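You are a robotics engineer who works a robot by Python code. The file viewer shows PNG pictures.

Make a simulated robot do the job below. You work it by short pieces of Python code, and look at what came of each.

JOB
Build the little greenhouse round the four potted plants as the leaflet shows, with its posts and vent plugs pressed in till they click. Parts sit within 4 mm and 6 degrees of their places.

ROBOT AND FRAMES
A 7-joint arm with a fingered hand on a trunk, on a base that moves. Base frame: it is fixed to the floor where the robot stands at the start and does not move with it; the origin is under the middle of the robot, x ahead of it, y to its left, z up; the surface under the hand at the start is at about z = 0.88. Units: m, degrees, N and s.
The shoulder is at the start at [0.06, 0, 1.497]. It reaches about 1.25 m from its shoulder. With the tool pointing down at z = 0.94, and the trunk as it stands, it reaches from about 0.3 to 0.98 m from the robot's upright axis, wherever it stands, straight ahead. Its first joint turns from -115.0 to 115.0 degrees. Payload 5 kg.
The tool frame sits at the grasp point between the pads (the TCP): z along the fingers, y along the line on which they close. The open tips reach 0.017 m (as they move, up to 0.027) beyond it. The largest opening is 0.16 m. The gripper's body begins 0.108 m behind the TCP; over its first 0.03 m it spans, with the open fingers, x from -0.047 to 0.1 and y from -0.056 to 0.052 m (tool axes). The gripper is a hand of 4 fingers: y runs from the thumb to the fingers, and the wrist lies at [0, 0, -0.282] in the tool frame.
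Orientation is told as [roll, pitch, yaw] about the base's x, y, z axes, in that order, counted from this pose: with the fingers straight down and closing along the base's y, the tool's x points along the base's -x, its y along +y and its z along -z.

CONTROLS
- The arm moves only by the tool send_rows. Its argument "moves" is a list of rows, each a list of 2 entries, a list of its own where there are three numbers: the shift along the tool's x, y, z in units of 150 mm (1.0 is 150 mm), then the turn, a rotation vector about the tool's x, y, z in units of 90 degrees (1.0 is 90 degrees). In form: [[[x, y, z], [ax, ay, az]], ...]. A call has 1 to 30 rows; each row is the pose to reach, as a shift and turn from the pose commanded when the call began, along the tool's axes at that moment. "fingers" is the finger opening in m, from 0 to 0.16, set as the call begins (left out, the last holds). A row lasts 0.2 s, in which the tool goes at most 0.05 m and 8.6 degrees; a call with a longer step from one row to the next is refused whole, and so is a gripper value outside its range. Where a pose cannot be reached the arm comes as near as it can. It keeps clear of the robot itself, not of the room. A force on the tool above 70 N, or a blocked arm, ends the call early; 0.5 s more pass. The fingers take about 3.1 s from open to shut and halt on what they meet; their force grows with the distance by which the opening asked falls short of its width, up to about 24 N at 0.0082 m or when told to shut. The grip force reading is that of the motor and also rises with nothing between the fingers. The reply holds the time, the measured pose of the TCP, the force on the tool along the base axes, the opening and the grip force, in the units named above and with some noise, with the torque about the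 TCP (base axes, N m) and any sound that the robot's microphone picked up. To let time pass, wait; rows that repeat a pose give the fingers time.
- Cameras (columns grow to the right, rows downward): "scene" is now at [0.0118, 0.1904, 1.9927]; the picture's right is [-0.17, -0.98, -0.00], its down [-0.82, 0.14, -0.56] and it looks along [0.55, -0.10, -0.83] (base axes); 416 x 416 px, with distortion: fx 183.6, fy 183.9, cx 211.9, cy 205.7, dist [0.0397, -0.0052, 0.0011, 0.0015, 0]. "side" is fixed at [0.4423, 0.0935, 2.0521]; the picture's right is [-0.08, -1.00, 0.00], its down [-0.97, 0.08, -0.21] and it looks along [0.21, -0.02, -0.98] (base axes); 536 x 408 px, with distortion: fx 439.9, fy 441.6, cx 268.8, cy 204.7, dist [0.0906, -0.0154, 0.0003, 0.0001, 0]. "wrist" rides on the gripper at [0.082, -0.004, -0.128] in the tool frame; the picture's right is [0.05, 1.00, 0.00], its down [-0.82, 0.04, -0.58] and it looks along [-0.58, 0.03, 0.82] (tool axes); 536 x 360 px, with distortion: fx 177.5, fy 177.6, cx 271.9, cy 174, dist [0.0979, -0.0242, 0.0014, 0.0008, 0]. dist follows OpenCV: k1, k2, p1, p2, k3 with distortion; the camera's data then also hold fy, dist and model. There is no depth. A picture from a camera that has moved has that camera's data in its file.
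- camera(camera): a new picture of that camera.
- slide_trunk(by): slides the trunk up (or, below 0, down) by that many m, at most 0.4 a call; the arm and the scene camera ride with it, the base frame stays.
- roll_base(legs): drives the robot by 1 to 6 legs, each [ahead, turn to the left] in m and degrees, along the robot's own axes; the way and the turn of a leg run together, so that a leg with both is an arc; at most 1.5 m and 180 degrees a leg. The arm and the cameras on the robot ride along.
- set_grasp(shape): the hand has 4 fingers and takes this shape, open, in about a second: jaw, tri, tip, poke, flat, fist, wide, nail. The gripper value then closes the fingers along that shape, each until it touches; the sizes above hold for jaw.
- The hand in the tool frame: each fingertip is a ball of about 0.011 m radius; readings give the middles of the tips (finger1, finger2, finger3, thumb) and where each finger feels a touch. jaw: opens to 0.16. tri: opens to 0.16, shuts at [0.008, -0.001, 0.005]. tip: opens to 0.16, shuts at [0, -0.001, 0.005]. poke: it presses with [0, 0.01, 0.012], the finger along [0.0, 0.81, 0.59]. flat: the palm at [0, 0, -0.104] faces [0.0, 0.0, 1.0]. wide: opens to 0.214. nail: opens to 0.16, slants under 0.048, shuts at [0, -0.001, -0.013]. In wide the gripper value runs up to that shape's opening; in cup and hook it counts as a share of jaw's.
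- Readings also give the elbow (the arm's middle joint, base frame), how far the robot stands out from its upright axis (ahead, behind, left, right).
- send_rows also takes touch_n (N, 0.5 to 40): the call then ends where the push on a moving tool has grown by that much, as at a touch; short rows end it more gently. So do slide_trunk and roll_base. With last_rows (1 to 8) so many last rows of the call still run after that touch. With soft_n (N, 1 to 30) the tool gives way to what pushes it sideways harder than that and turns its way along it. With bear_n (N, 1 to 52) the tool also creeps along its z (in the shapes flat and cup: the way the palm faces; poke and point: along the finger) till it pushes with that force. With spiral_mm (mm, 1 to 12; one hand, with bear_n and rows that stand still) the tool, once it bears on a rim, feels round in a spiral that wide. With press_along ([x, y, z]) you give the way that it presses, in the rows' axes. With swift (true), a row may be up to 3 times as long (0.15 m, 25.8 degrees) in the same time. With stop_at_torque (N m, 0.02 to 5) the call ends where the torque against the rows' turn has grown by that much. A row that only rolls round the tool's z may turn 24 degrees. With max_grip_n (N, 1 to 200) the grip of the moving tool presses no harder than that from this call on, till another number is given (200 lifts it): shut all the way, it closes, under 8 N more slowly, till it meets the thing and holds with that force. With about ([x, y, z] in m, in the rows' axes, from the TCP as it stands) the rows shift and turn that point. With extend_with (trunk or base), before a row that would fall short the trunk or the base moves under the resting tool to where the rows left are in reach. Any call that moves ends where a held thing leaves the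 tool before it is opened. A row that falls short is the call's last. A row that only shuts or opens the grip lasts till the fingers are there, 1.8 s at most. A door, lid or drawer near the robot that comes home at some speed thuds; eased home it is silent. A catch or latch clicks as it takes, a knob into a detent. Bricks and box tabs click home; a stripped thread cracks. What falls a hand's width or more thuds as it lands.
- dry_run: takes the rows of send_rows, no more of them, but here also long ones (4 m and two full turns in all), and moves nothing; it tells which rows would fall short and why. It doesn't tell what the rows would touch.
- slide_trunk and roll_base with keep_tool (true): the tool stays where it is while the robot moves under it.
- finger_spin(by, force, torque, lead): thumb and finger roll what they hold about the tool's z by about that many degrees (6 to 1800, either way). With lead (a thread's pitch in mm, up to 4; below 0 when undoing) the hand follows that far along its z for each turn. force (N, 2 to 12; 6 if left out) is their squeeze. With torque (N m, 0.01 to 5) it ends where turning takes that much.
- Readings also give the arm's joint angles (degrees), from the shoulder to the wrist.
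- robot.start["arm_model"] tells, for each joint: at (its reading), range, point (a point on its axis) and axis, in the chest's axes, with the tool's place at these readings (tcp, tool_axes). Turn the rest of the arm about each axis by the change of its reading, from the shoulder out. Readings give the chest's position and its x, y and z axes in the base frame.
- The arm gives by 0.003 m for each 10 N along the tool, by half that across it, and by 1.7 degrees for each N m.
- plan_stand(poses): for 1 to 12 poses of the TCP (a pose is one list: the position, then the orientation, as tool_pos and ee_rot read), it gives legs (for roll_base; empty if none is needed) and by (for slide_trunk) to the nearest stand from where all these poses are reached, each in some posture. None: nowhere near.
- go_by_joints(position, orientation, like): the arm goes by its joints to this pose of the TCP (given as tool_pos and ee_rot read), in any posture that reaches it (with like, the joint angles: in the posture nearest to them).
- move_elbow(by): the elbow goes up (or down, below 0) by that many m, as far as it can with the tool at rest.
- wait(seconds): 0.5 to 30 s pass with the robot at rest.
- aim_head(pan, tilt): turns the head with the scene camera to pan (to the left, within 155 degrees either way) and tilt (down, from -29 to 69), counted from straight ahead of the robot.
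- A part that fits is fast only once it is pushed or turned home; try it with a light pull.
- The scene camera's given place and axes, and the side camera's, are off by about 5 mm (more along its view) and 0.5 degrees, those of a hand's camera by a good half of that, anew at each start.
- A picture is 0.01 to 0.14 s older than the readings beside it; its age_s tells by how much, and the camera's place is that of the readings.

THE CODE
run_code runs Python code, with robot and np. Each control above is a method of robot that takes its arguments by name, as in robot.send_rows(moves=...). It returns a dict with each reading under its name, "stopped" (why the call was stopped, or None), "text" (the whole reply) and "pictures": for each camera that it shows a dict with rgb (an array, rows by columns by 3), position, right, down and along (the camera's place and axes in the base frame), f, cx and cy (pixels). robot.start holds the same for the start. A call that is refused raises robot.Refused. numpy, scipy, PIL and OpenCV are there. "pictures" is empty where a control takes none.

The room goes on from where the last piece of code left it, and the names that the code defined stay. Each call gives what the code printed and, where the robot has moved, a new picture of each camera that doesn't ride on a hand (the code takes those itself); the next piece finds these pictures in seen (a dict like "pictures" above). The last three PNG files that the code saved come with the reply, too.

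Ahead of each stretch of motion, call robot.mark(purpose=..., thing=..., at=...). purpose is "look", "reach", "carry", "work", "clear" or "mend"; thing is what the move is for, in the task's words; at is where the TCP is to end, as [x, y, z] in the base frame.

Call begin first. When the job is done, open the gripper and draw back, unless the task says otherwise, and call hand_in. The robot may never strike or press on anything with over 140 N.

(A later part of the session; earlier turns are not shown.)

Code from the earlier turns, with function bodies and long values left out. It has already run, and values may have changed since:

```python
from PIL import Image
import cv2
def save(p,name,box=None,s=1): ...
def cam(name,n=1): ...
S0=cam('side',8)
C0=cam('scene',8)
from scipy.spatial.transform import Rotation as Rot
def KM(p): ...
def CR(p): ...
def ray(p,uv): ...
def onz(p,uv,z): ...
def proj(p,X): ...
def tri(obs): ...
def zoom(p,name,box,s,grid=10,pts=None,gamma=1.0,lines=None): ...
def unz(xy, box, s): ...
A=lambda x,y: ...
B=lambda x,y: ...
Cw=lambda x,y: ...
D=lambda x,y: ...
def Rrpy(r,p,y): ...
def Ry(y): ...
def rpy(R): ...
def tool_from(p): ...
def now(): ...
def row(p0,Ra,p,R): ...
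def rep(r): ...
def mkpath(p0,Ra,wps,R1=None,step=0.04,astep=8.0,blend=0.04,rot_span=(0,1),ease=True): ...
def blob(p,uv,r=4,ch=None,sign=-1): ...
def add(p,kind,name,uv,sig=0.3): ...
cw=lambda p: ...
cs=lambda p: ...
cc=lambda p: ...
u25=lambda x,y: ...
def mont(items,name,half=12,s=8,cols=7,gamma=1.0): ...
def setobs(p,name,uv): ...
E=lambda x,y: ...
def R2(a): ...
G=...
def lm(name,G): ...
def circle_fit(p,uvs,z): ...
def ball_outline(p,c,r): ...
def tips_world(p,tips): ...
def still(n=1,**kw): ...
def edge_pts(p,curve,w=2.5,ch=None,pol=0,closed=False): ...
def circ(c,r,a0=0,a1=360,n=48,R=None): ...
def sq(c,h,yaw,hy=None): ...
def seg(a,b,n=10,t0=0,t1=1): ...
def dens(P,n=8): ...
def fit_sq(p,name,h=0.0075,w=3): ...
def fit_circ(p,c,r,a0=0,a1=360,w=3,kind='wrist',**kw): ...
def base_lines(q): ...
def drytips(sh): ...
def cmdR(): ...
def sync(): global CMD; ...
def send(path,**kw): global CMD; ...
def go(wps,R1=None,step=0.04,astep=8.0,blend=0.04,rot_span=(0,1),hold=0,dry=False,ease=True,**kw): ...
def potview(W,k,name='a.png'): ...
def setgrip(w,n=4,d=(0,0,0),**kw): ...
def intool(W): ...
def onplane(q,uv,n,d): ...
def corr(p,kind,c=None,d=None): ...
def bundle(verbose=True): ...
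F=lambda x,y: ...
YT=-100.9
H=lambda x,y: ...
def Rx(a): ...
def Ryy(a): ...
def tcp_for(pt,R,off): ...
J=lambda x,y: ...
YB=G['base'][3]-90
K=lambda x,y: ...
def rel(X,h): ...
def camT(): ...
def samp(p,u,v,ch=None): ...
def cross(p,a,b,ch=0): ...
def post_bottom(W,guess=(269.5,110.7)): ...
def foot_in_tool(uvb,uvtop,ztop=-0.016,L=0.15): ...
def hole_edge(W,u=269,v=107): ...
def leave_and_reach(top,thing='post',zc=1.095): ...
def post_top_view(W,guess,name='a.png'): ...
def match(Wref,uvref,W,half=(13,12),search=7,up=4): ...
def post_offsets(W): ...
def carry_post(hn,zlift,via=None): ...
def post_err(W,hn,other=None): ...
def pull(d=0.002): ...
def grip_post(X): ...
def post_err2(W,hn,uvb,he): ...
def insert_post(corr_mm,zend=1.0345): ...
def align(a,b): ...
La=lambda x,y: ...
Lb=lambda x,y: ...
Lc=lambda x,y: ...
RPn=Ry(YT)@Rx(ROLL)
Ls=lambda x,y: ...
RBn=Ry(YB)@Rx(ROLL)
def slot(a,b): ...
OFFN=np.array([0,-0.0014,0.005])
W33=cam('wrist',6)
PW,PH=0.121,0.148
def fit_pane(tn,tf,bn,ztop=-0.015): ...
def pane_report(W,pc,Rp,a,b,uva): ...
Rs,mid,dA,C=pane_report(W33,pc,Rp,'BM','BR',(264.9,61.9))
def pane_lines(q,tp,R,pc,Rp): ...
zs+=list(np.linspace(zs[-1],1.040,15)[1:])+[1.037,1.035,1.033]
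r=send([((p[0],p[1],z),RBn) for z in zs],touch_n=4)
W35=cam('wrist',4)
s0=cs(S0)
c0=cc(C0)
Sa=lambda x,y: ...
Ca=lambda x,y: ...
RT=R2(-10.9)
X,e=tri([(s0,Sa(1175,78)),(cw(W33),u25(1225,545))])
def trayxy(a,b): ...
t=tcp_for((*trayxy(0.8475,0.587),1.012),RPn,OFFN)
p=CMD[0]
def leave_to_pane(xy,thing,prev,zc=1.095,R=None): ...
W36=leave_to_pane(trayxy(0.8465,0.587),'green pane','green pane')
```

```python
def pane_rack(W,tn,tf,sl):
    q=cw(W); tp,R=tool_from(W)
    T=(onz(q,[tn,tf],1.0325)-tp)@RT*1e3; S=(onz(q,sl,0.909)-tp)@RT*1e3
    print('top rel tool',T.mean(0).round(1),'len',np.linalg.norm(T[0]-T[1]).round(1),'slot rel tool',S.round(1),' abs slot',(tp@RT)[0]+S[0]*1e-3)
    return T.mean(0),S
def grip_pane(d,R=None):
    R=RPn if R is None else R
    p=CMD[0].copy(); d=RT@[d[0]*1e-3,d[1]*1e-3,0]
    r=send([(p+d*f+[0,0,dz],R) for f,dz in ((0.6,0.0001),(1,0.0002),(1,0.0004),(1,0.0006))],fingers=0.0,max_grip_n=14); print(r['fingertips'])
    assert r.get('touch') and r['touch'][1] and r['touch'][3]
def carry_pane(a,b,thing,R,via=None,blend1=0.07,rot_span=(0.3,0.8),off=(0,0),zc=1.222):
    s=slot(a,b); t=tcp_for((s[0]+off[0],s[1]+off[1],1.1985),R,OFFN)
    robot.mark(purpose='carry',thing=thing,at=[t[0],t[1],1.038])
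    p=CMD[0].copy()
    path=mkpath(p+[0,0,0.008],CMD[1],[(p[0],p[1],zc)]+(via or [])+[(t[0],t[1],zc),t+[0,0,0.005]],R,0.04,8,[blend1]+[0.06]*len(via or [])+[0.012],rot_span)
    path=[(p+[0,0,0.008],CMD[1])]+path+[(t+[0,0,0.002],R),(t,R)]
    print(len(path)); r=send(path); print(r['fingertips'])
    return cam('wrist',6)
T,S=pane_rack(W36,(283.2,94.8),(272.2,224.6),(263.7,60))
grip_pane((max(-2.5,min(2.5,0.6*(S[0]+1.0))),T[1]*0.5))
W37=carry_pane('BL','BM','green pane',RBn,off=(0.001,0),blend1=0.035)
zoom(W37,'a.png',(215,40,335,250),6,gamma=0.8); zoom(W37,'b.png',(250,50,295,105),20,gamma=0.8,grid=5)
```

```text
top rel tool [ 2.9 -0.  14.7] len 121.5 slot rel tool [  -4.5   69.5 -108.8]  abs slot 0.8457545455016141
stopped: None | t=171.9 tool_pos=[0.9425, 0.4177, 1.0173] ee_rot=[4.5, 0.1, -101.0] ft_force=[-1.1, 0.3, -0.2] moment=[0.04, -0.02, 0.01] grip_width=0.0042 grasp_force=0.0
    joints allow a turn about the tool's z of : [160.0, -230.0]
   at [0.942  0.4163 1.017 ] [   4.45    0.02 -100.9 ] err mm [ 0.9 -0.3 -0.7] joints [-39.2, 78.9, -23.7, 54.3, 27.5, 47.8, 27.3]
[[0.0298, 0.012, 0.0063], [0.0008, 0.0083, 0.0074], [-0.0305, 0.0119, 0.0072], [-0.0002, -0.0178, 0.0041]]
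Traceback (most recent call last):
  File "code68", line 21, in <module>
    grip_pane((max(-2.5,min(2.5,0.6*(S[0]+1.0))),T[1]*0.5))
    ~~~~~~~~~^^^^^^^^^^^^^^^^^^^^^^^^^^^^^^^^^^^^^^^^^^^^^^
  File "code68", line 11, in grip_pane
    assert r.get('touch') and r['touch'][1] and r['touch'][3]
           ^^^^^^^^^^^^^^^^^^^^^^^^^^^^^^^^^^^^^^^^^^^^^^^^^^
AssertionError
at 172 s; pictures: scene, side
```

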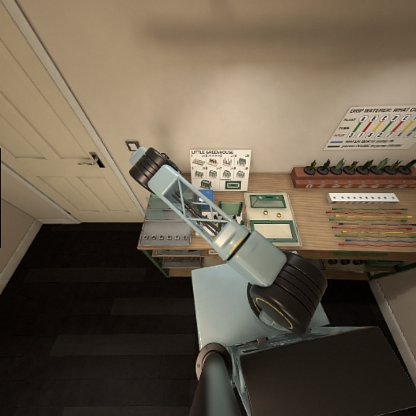

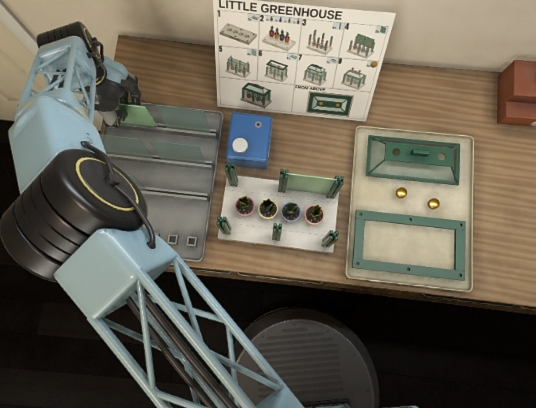

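```python
r=rep(robot.wait(seconds=0.5)); print(r['fingertips'])
assert r.get('touch') and r['touch'][1] and r['touch'][3]
W37=carry_pane('BL','BM','green pane',RBn,off=(0.001,0),blend1=0.035)
zoom(W37,'a.png',(215,40,335,250),6,gamma=0.8); zoom(W37,'b.png',(250,50,295,105),20,gamma=0.8,grid=5)
```

```text
stopped: None | t=172.5 tool_pos=[0.9428, 0.4181, 1.0166] ee_rot=[4.3, 0.0, -100.9] ft_force=[0.8, -0.1, 0.2] moment=[-0.02, 0.0, -0.01] grip_width=0.0021 grasp_force=13.8
    mean force : [-0.24, -0.4, 0.16]
    touch : [[0.0303, -0.0012, 0.0043], [0.0005, -0.0012, 0.006], [-0.0297, -0.0018, 0.0053], [0.0001, -0.0041, 0.004]]
[[0.0299, 0.0082, 0.0049], [0.0005, 0.0069, 0.0062], [-0.0302, 0.0061, 0.0052], [-0.0005, -0.0136, 0.0025]]
19
stopped: None | t=176.8 tool_pos=[0.7452, 0.0974, 1.2035] ee_rot=[4.6, 0.1, -101.9] ft_force=[-1.0, 0.8, -1.6] moment=[0.01, -0.02, 0.01] grip_width=0.0022 grasp_force=13.9
    touch : [[0.0302, -0.0009, 0.0045], [0.0007, -0.0008, 0.0048], [-0.0292, -0.0005, 0.0044], [-0.0001, -0.0041, 0.0038]]
    joints allow a turn about the tool's z of : [210.0, -250.0]
   at [0.7453 0.0964 1.2001] [   4.61    0.11 -101.88] err mm [ 0.8 -0.5 -3.5] joints [-27.7, 38.1, -21.7, 117.4, 28.4, 24.9, -3.0]
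[[0.0299, 0.0082, 0.0049], [0.0005, 0.0069, 0.0062], [-0.0302, 0.0061, 0.0052], [-0.0005, -0.0136, 0.0025]]
at 177 s; pictures: scene, side, a.png, b.png
```

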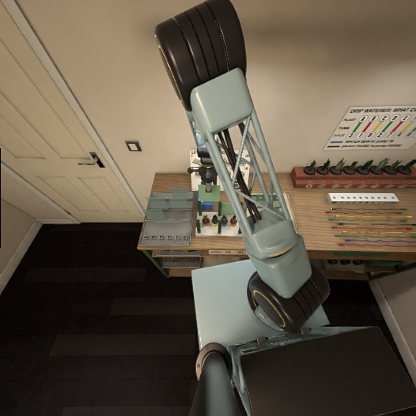

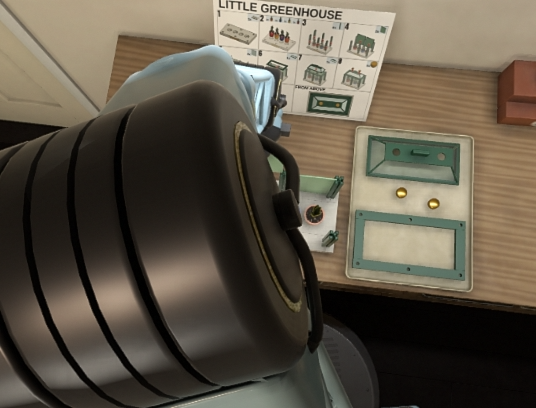

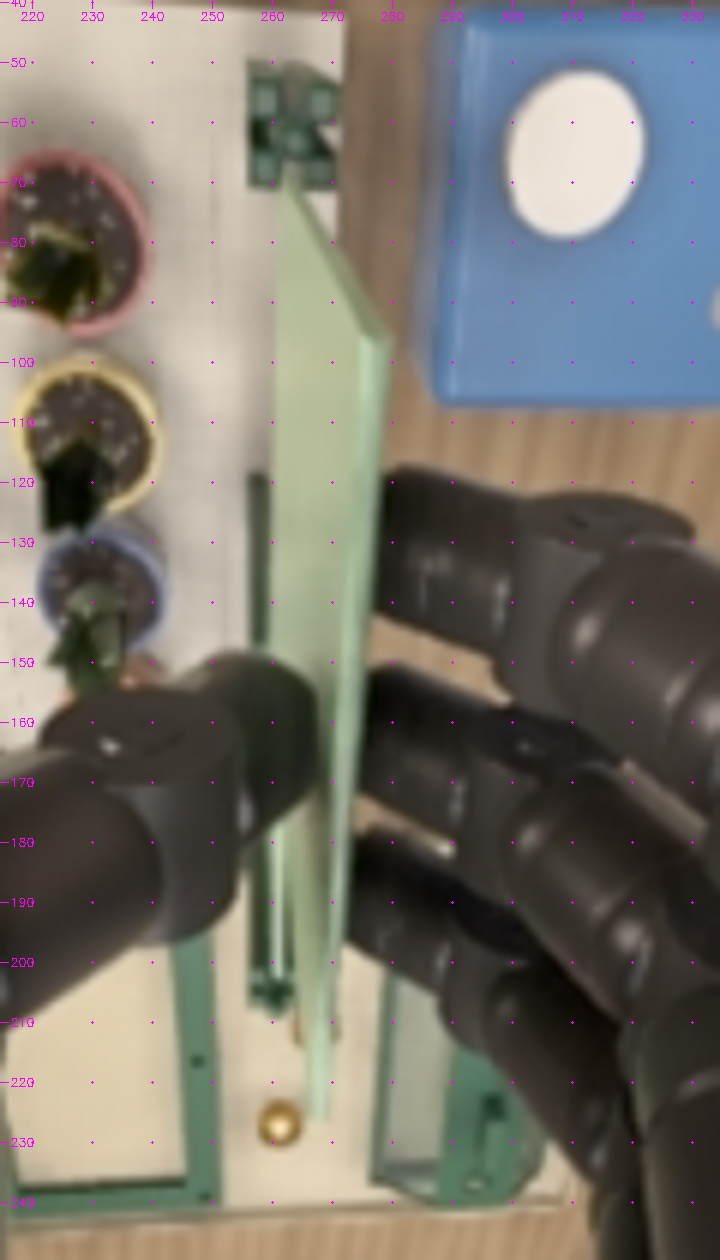

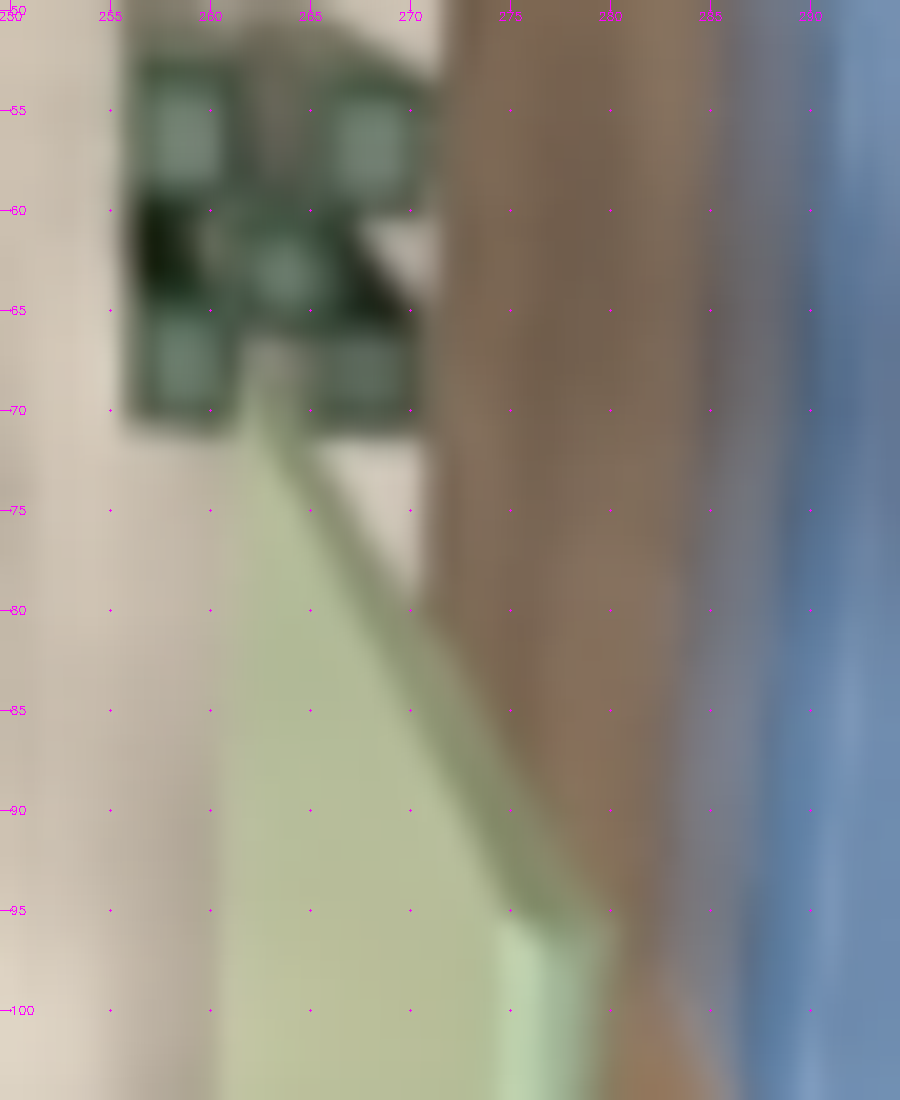

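```python
pc,Rp=fit_pane((277.3,95.8),(267.6,226.3),(262.6,68.4),-0.016)
Rs,mid,dA,C=pane_report(W37,pc,Rp,'BL','BM',(263.25,62.15))
def pane_check(W,pc,Rp,posts,name='a.png',box=(245,50,295,160),s=11,dA=0):
    q=cw(W); tp,R=tool_from(W)
    L=pane_lines(q,tp,R,pc,Rp)+[proj(q,dens(sq(lm('h'+k,G)+dA+[0,0,0.15],0.01,G['base'][3]))) for k in posts]
    Image.fromarray(np.hstack([zoom(W,None,box,s,gamma=0.8,grid=10,lines=L),zoom(W,None,box,s,gamma=0.8,grid=10)])).save(name)
pane_check(W37,pc,Rp,('BL','BM'),dA=dA)
```

```text
pane in tool: top centre mm [  0.1  -0.  -16.7] rot deg [ 5.93 -0.2   0.47] res [ 0.   0.  -0.  -0.3 -0.   0.1 -0.7]
{'bn': array([ 60. ,  -1.4, -15.1]), 'bf': array([-60.5,  -2.5, -15.2]), 'tn': array([  60.2,    2. , -163. ]), 'tf': array([ -60.3,    0.9, -163.2])} near post seen off by [ 0.5 -0.1  0. ]
pane rot vs slot [ 1.32 -0.07  0.53]
at 177 s; pictures: a.png
```

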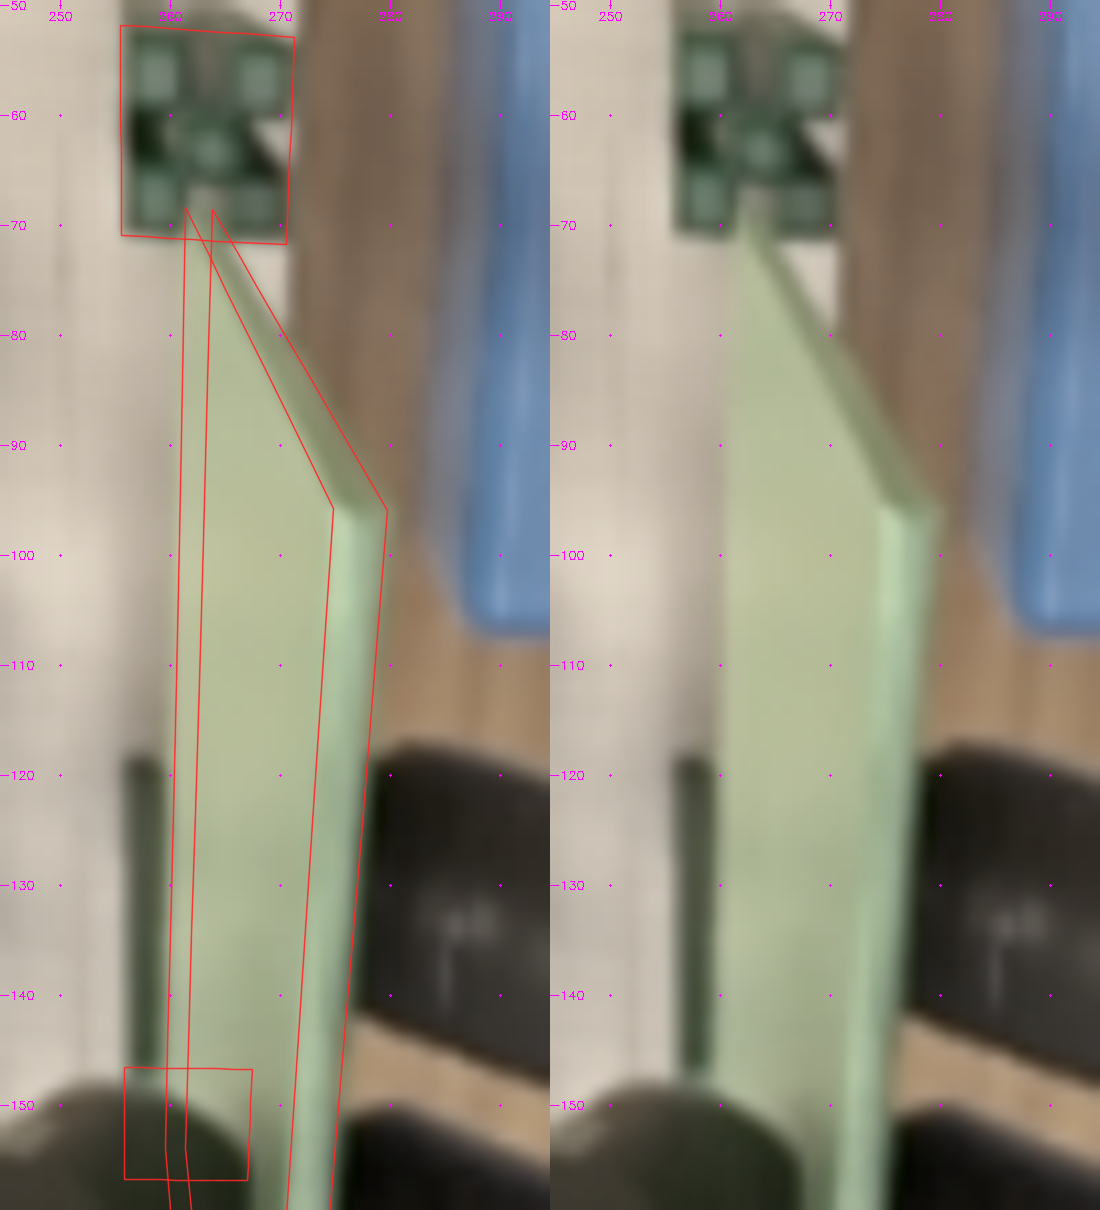

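```python
def insert_pane(W,pc,Rp,Rs,mid,dA,extra=(0,0),gain=0.9):
    tp,R=tool_from(W); bc=pc+Rp@[0,0,PH]
    e=(tp+R@bc-(mid+dA))@Rs; rv=Rot.from_matrix(Rs@(R@Rp).T).as_rotvec()
    Rn=Rot.from_rotvec(rv*gain).as_matrix()@CMD[1]
    b=CMD[0]+CMD[1]@bc+Rs@[-e[0]*gain+extra[0]*1e-3,-e[1]*gain+extra[1]*1e-3,0]
    p=b-Rn@bc; print('bottom err mm',(e*1e3).round(1),'shift',((p-CMD[0])*1e3).round(1),rpy(Rn).round(2))
    zs=[p[2]-d for d in (0.0005,0.003,0.007,0.011,0.014,0.017,0.020,0.024)]; zs+=list(np.linspace(zs[-1],1.040,14)[1:])+[1.037,1.035,1.033]
    r=send([((p[0],p[1],z),Rn) for z in zs],touch_n=4); print(r['fingertips'])
    return cam('wrist',4)
W38=insert_pane(W37,pc,Rp,Rs,mid,dA,(0,0.4))
zoom(W38,'a.png',(215,40,335,250),6,gamma=0.8)
```

```text
bottom err mm [ -0.7  -1.8 -15.1] shift [-0.6  0.6  0.1] [   5.69    0.06 -101.34]
stopped: stopped in row 9: the force on the tool changed by as much as was asked; the commanded pose now lies on the row's line, as far along as the tool got | t=179.0 tool_pos=[0.7436, 0.0972, 1.1861] ee_rot=[5.7, 0.2, -101.4] ft_force=[0.1, 0.2, -0.6] moment=[-0.01, -0.02, -0.02] grip_width=0.0022 grasp_force=14.0
    touch : [[0.03, -0.0003, 0.0037], [0.0004, -0.0009, 0.0057], [-0.0297, -0.0015, 0.0039], [0.0001, -0.0041, 0.0038]]
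    joints allow a turn about the tool's z of : [210.0, -250.0]
    stopped in row 9 : the force on the tool changed by as much as was asked; the commanded pose now lies on the row's line, as far along as the tool got
   sync cmd [0.7441 0.0978 1.1862] [   5.7     0.06 -101.35]  meas-cmd mm [-0.3 -0.3 -1.8] [0.   0.16 0.03]
   at [0.7438 0.0975 1.1844] [   5.7     0.22 -101.32] err mm [-0.3 -0.3 -1.8] joints [-26.7, 39.2, -19.9, 118.1, 29.2, 21.7, -4.0]
[[0.0299, 0.0082, 0.0049], [0.0005, 0.0069, 0.0062], [-0.0302, 0.0061, 0.0052], [-0.0005, -0.0136, 0.0025]]
at 179 s; pictures: scene, side, a.png
```

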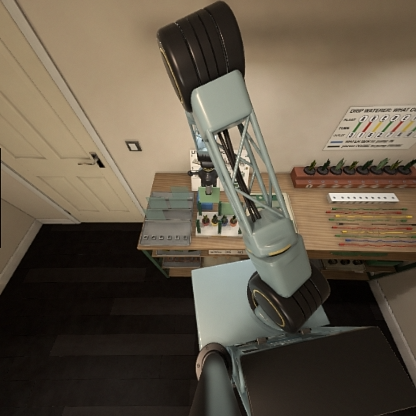

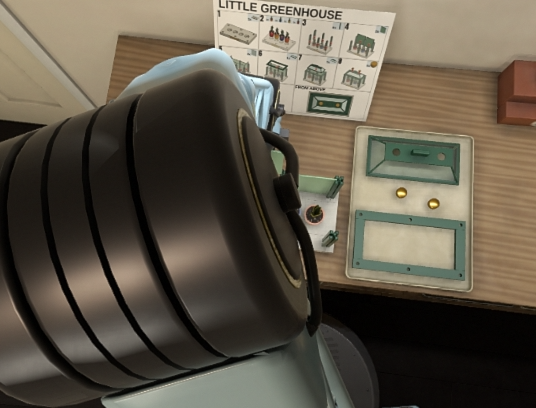

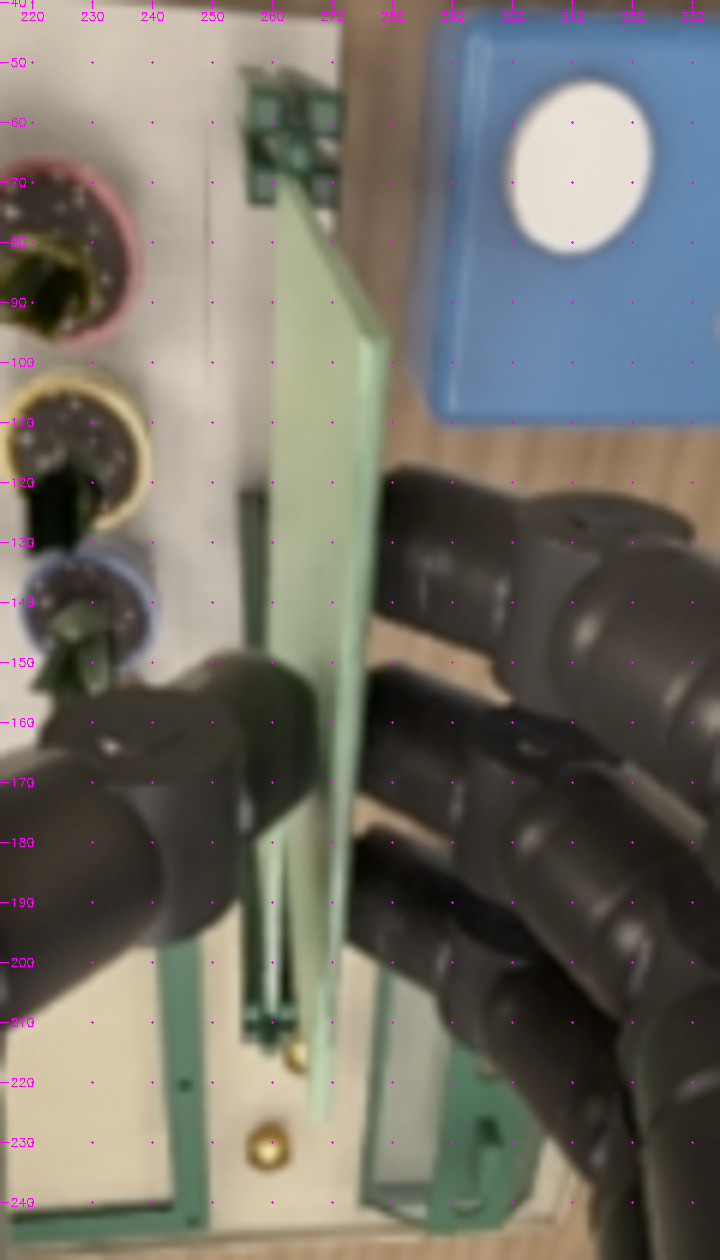

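```python
W38=cam('wrist',8)
zoom(W38,'a.png',(250,50,295,105),20,gamma=0.8,grid=5)
pane_check(W38,pc,Rp,('BL','BM'),'b.png')
```

```text
at 179 s; pictures: a.png, b.png
```

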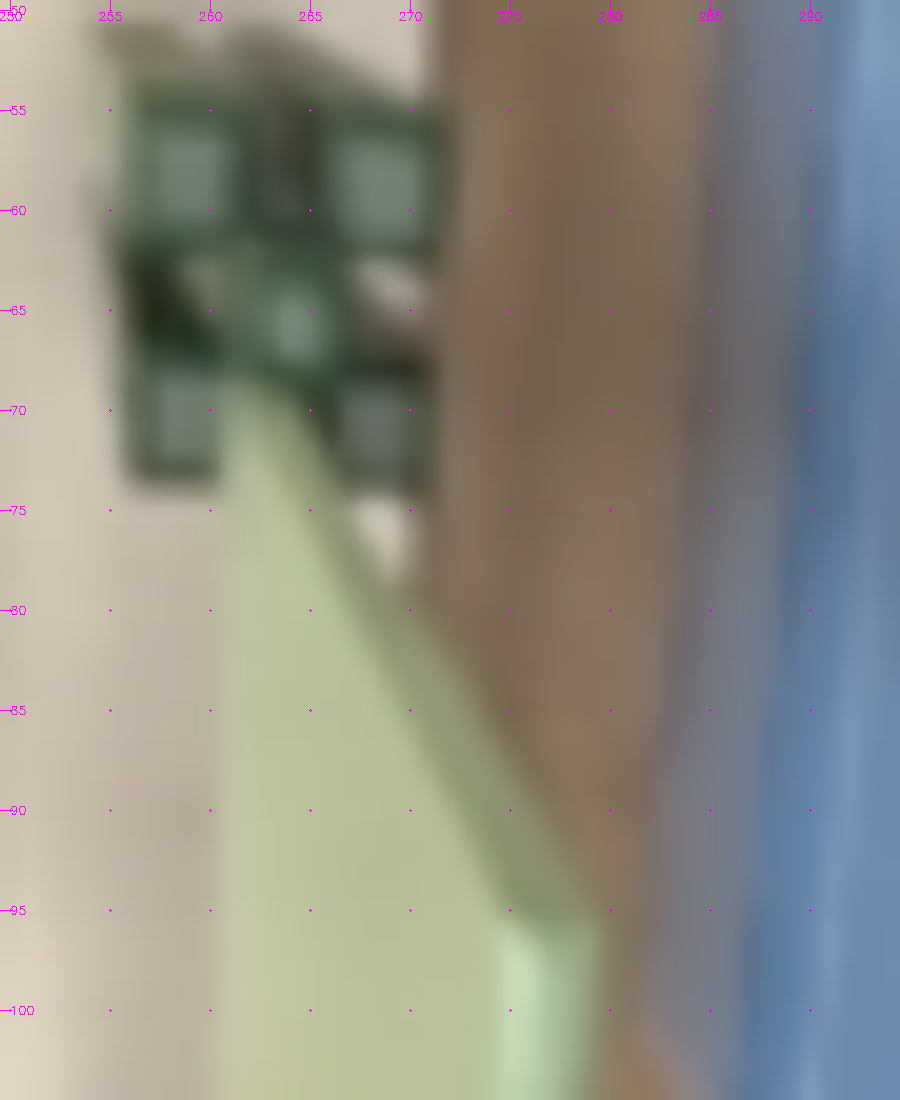

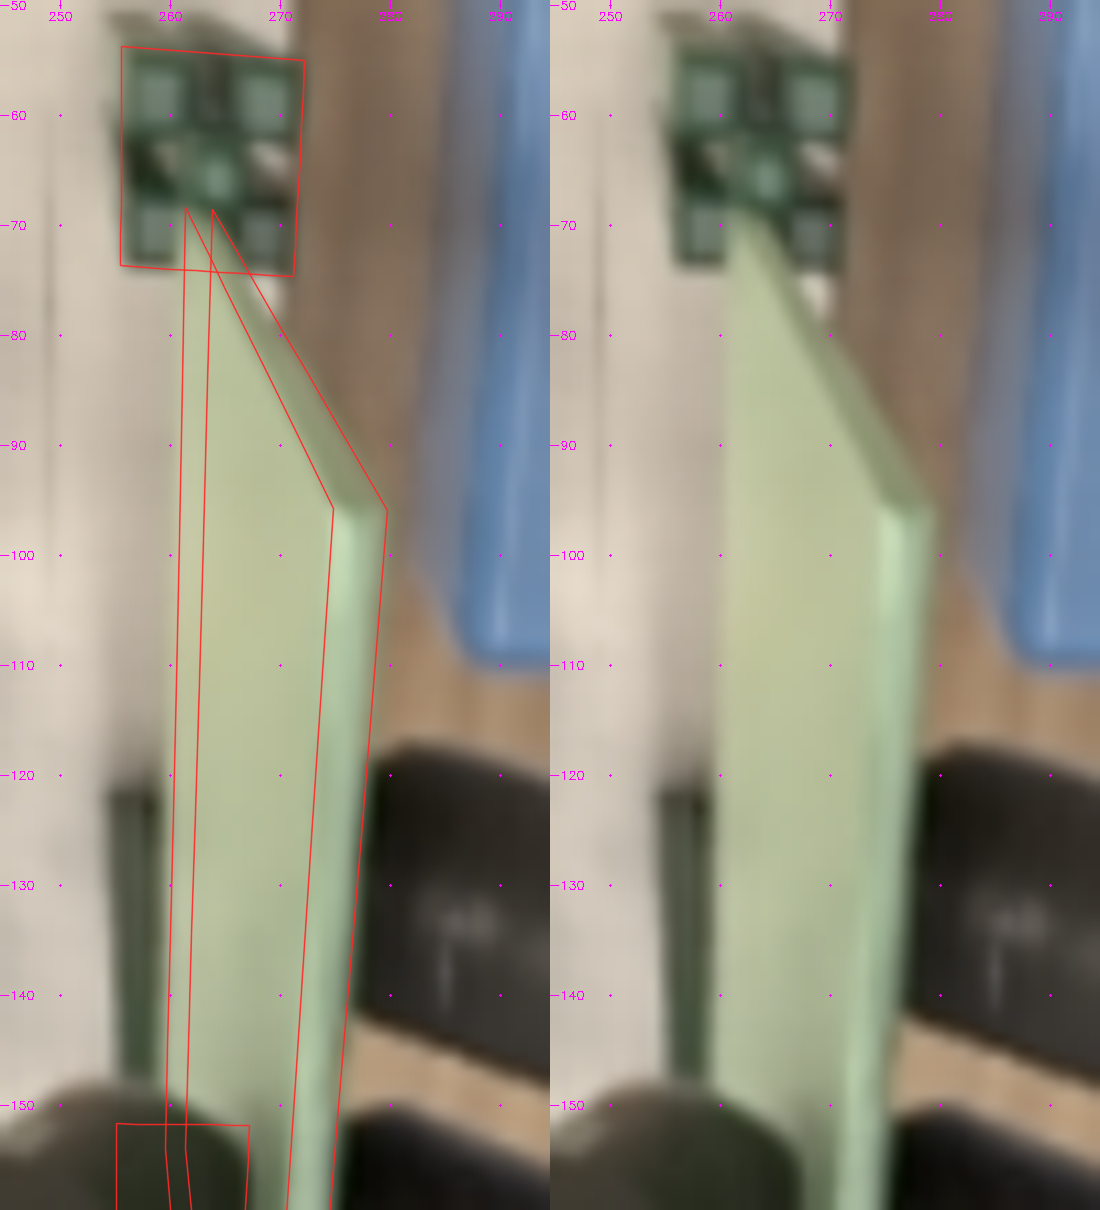

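```python
def slide_pane(d,lift=0.0012):
    p=CMD[0]+Rs@[d[0]*1e-3,d[1]*1e-3,0]; Rn=CMD[1]
    zs=[p[2]+lift,p[2]+lift*0.5]+[p[2]-x for x in (0.001,0.003,0.006)]; zs+=list(np.linspace(zs[-1],1.040,15)[1:])+[1.037,1.035,1.033]
    r=send([((p[0],p[1],z),Rn) for z in zs],touch_n=4); print(r['fingertips'])
    return cam('wrist',4)
W39=slide_pane((-0.7,1.8))
zoom(W39,'a.png',(215,40,335,250),6,gamma=0.8)
```

```text
stopped: stopped in row 22: the force on the tool changed by as much as was asked; the commanded pose now lies on the row's line, as far along as the tool got | t=186.8 tool_pos=[0.7451, 0.0964, 1.0359] ee_rot=[5.7, 0.2, -101.4] ft_force=[0.0, -0.6, 1.1] moment=[-0.01, 0.02, 0.03] grip_width=0.0007 grasp_force=13.8
    touch : [[0.0296, -0.0012, 0.0045], [-0.0001, -0.0022, 0.0052], [-0.0305, -0.0031, 0.005], [-0.0005, -0.0048, 0.0051]]
    joints allow a turn about the tool's z of : [220.0, -260.0]
    stopped in row 22 : the force on the tool changed by as much as was asked; the commanded pose now lies on the row's line, as far along as the tool got
   sync cmd [0.7457 0.0967 1.0368] [   5.68    0.06 -101.35]  meas-cmd mm [ 1.   0.5 -1.2] [-0.1   0.06  0.04]
   at [0.7466 0.0972 1.0356] [   5.58    0.12 -101.3 ] err mm [ 1.   0.5 -1.2] joints [-17.2, 54.2, -8.3, 113.7, 32.4, 8.5, -7.9]
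[[0.03, 0.0069, 0.0052], [0.0005, 0.0054, 0.0055], [-0.0305, 0.0064, 0.0047], [-0.0003, -0.0151, 0.0045]]
at 187 s; pictures: scene, side, a.png
```

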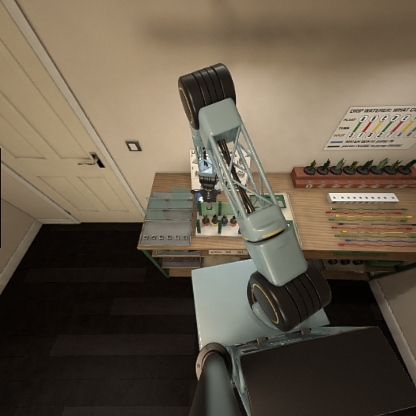

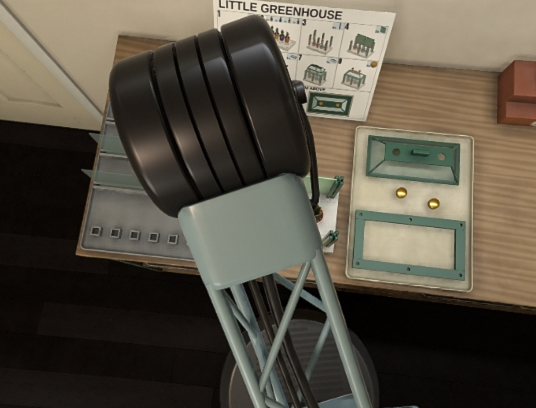

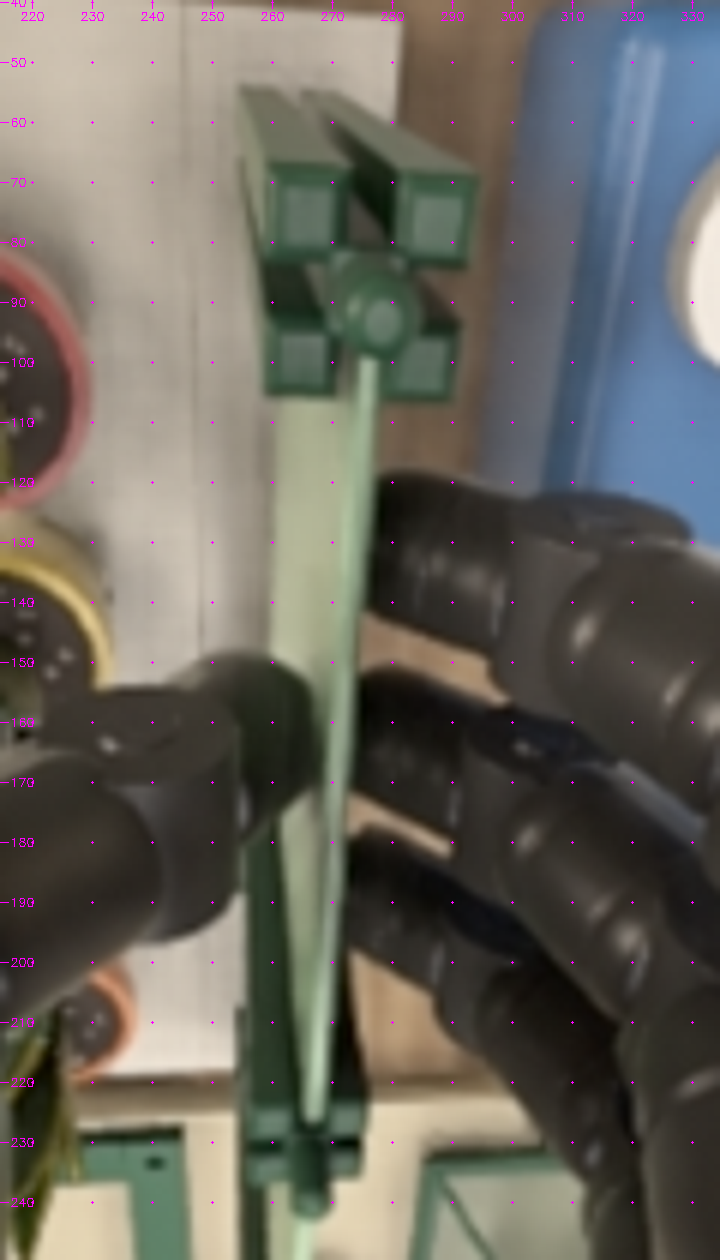

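```python
def rectify(W,name=None,n=1400):
    BLc=RT@[0.935,0.3785,0.880]; BRc=RT@[0.935,-0.043,0.880]; TRc=RT@[1.084,-0.043,1.142]
    h=int(n*np.linalg.norm(TRc-BRc)/np.linalg.norm(BRc-BLc))
    a,b=np.meshgrid(np.linspace(0,1,n),np.linspace(1,0,h))
    X=BLc+a[...,None]*(BRc-BLc)+b[...,None]*(TRc-BRc)
    q=cw(W); uv=proj(q,X.reshape(-1,3)).reshape(h,n,2).astype(np.float32)
    c=(X-q['position'])@CR(q).T; bad=(c[...,2]<0.02)|(np.hypot(c[...,0],c[...,1])/c[...,2]>1.9)
    uv[bad]=-10
    im=cv2.remap(W['rgb'].astype(np.float32),uv[...,0],uv[...,1],cv2.INTER_CUBIC)
    im=np.clip(im,0,255).astype(np.uint8)
    if name: Image.fromarray(im).save(name)
    return im
rectify(W37,'a.png'); rectify(W36,'b.png'); rectify(W33,'c.png');
```

```text
at 187 s; pictures: a.png, b.png, c.png
```

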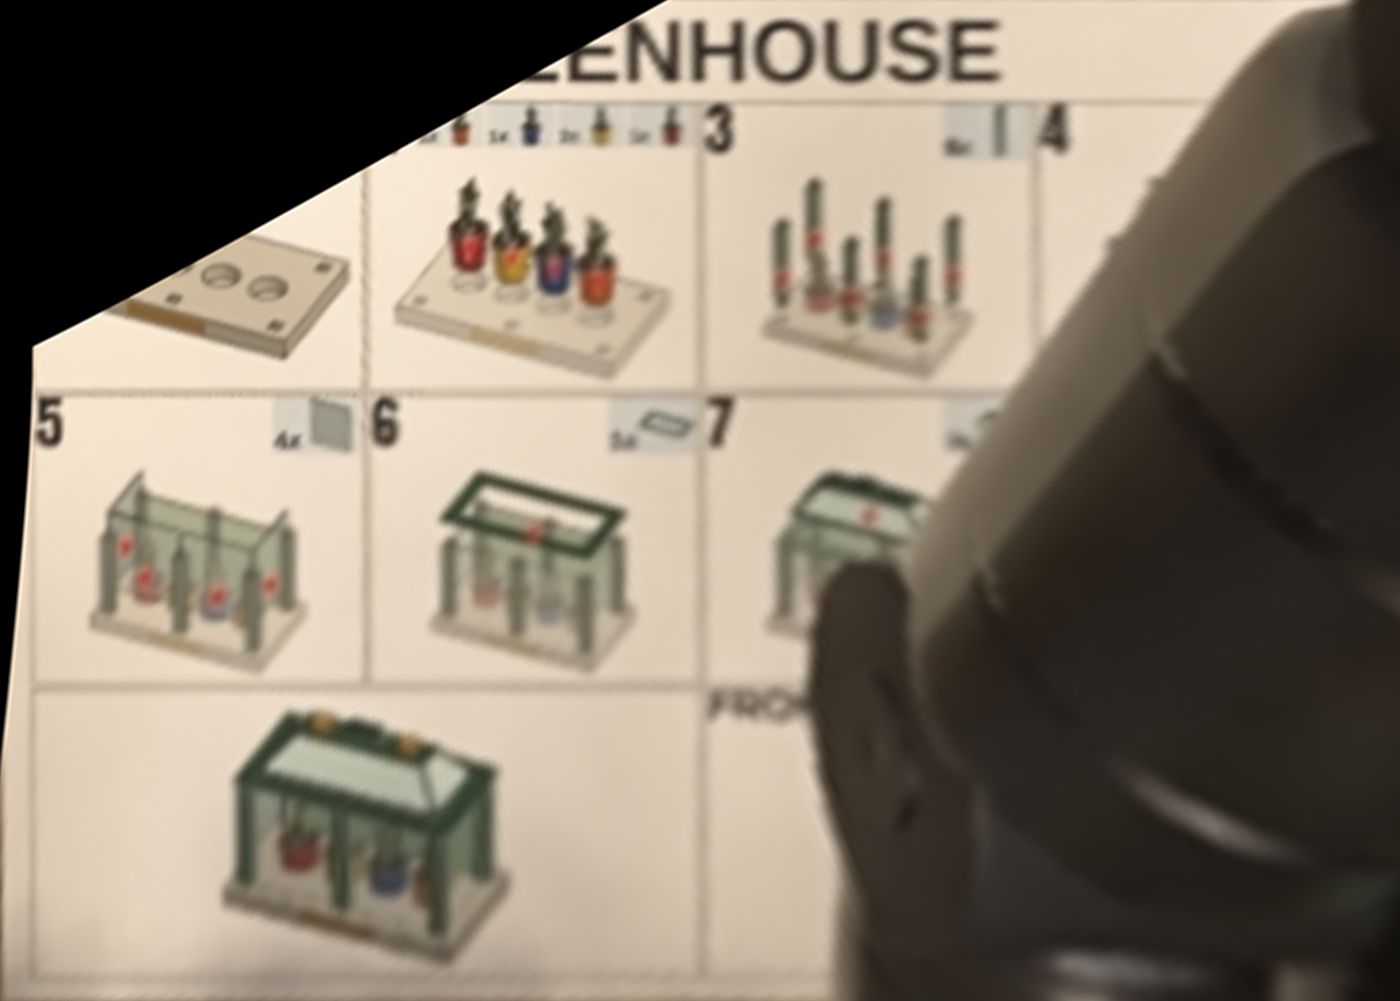

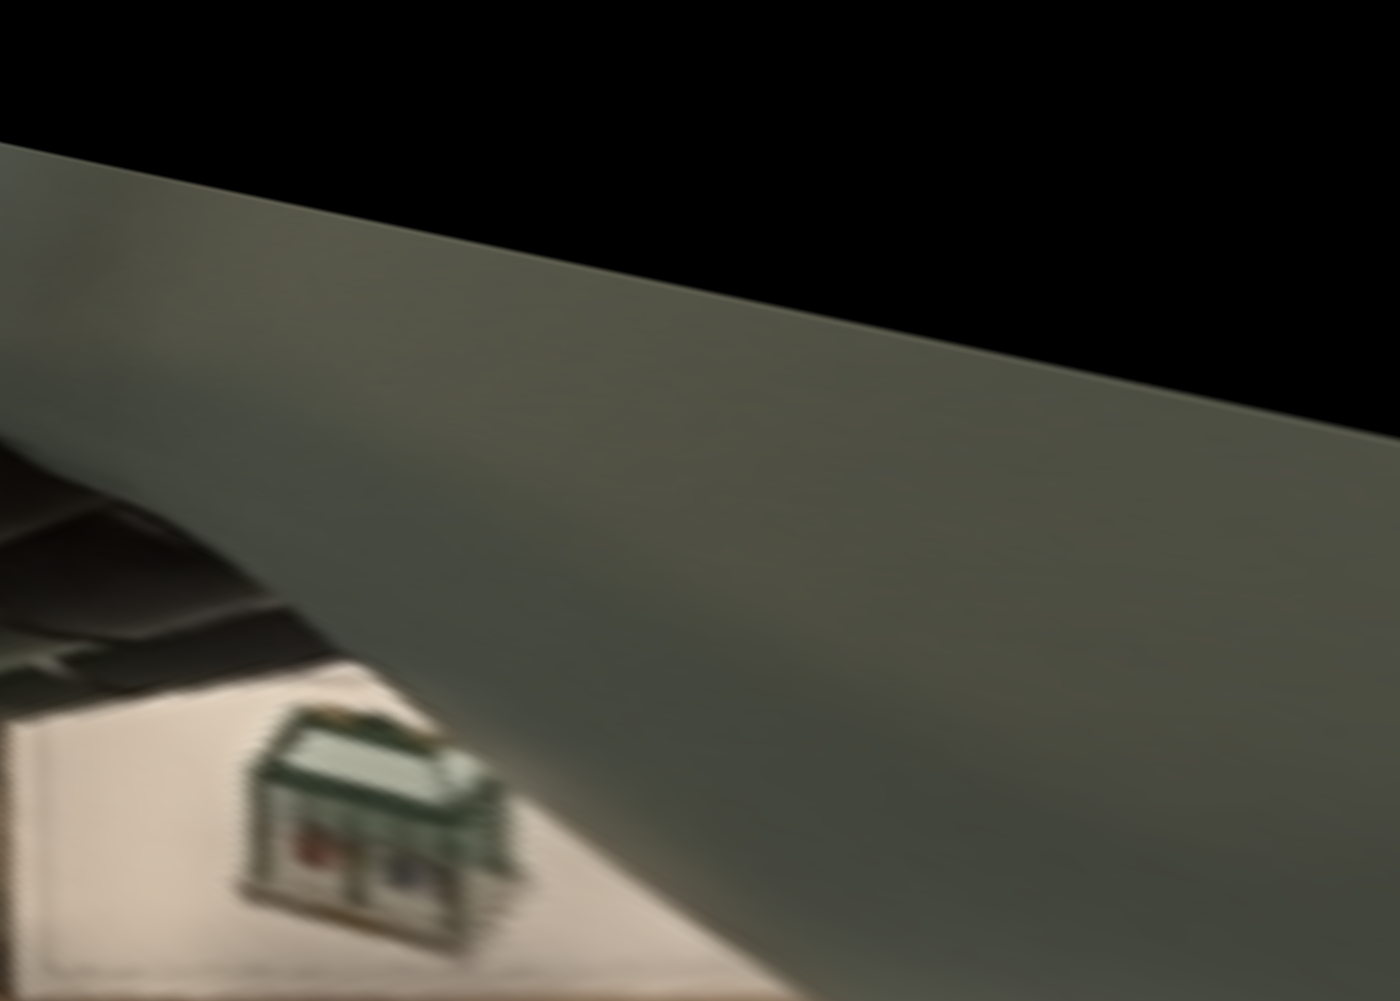

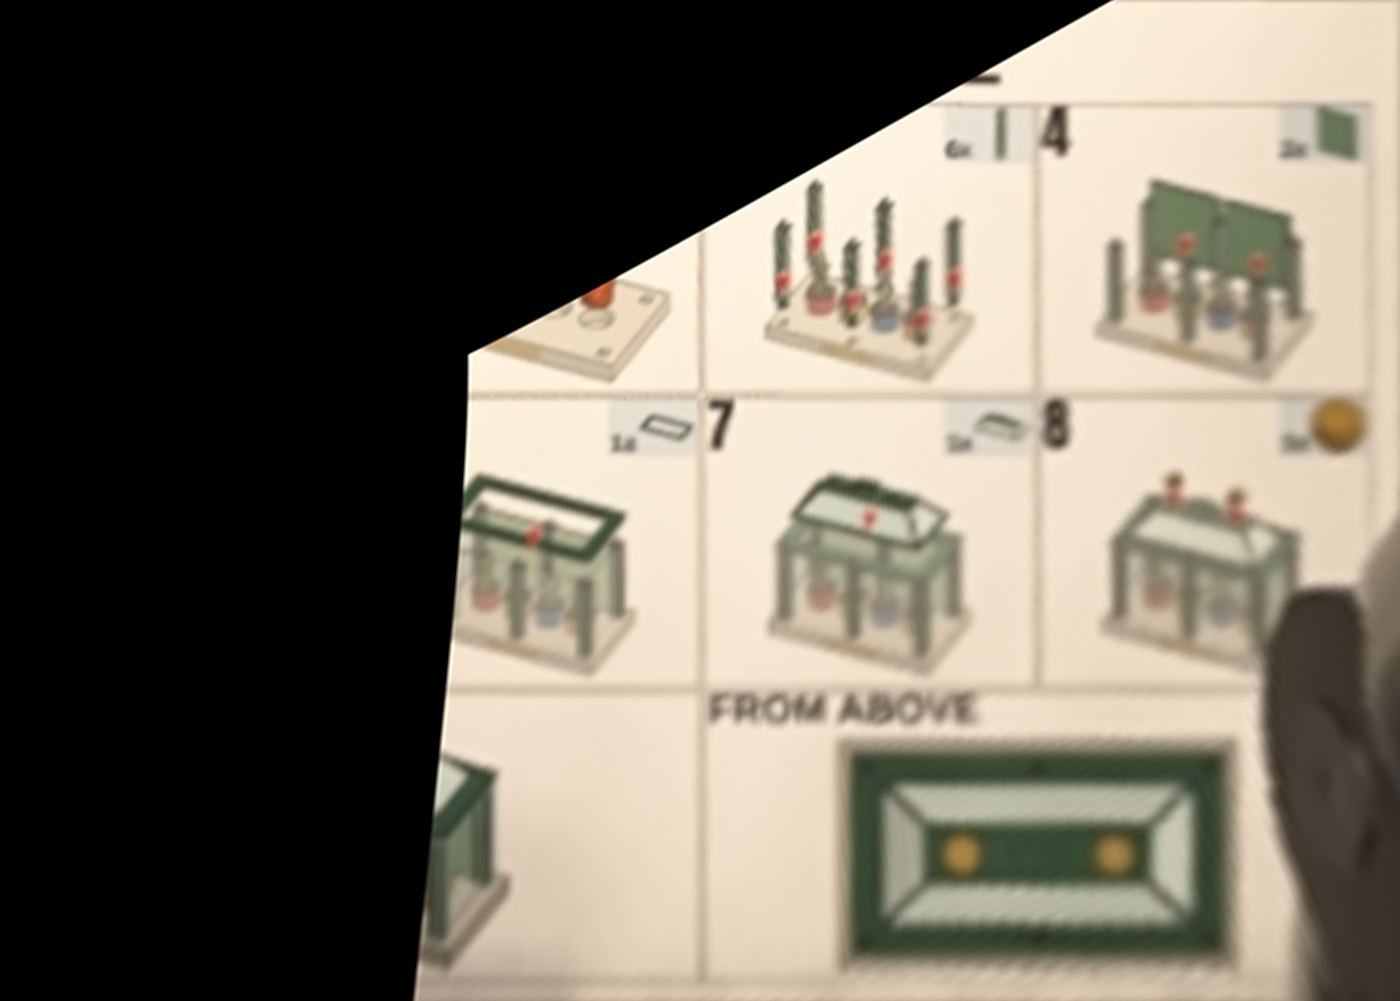

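```python
ROLL=-5.2; RPn=Ry(YT)@Rx(ROLL); RBn=Ry(YB)@Rx(ROLL)
W40=leave_to_pane(trayxy(0.756,0.4434),'clear pane','green pane')
zoom(W40,'a.png',(215,40,335,250),6,gamma=0.8)
```

```text
stopped: None | t=188.7 tool_pos=[0.7468, 0.0966, 1.0362] ee_rot=[5.7, 0.2, -101.4] ft_force=[1.0, 0.2, 0.9] moment=[0.01, 0.01, 0.01] grip_width=0.0348 grasp_force=0.0
    joints allow a turn about the tool's z of : [220.0, -260.0]
   at [0.7456 0.095  1.0359] [   5.59    0.09 -101.33] err mm [-0.1 -1.7 -1.4] joints [-17.1, 54.2, -8.2, 113.8, 32.4, 8.5, -8.0]
   tips [[0.0309, 0.0267, 0.006], [0.0, 0.0276, 0.0059], [-0.0301, 0.0265, 0.0054], [0.0004, -0.0303, 0.0042]]
stopped: None | t=191.4 tool_pos=[0.8258, 0.2931, 1.0163] ee_rot=[5.3, 0.0, -100.9] ft_force=[0.3, -0.8, -0.1] moment=[0.02, -0.03, 0.0] grip_width=0.035 grasp_force=0.2
    joints allow a turn about the tool's z of : [180.0, -250.0]
   at [0.8274 0.2934 1.0167] [   5.38    0.07 -100.93] err mm [ 0.3  1.1 -0.4] joints [-38.0, 64.4, -18.8, 90.8, 32.7, 25.4, 11.7]
at 191 s; pictures: scene, side, a.png
```

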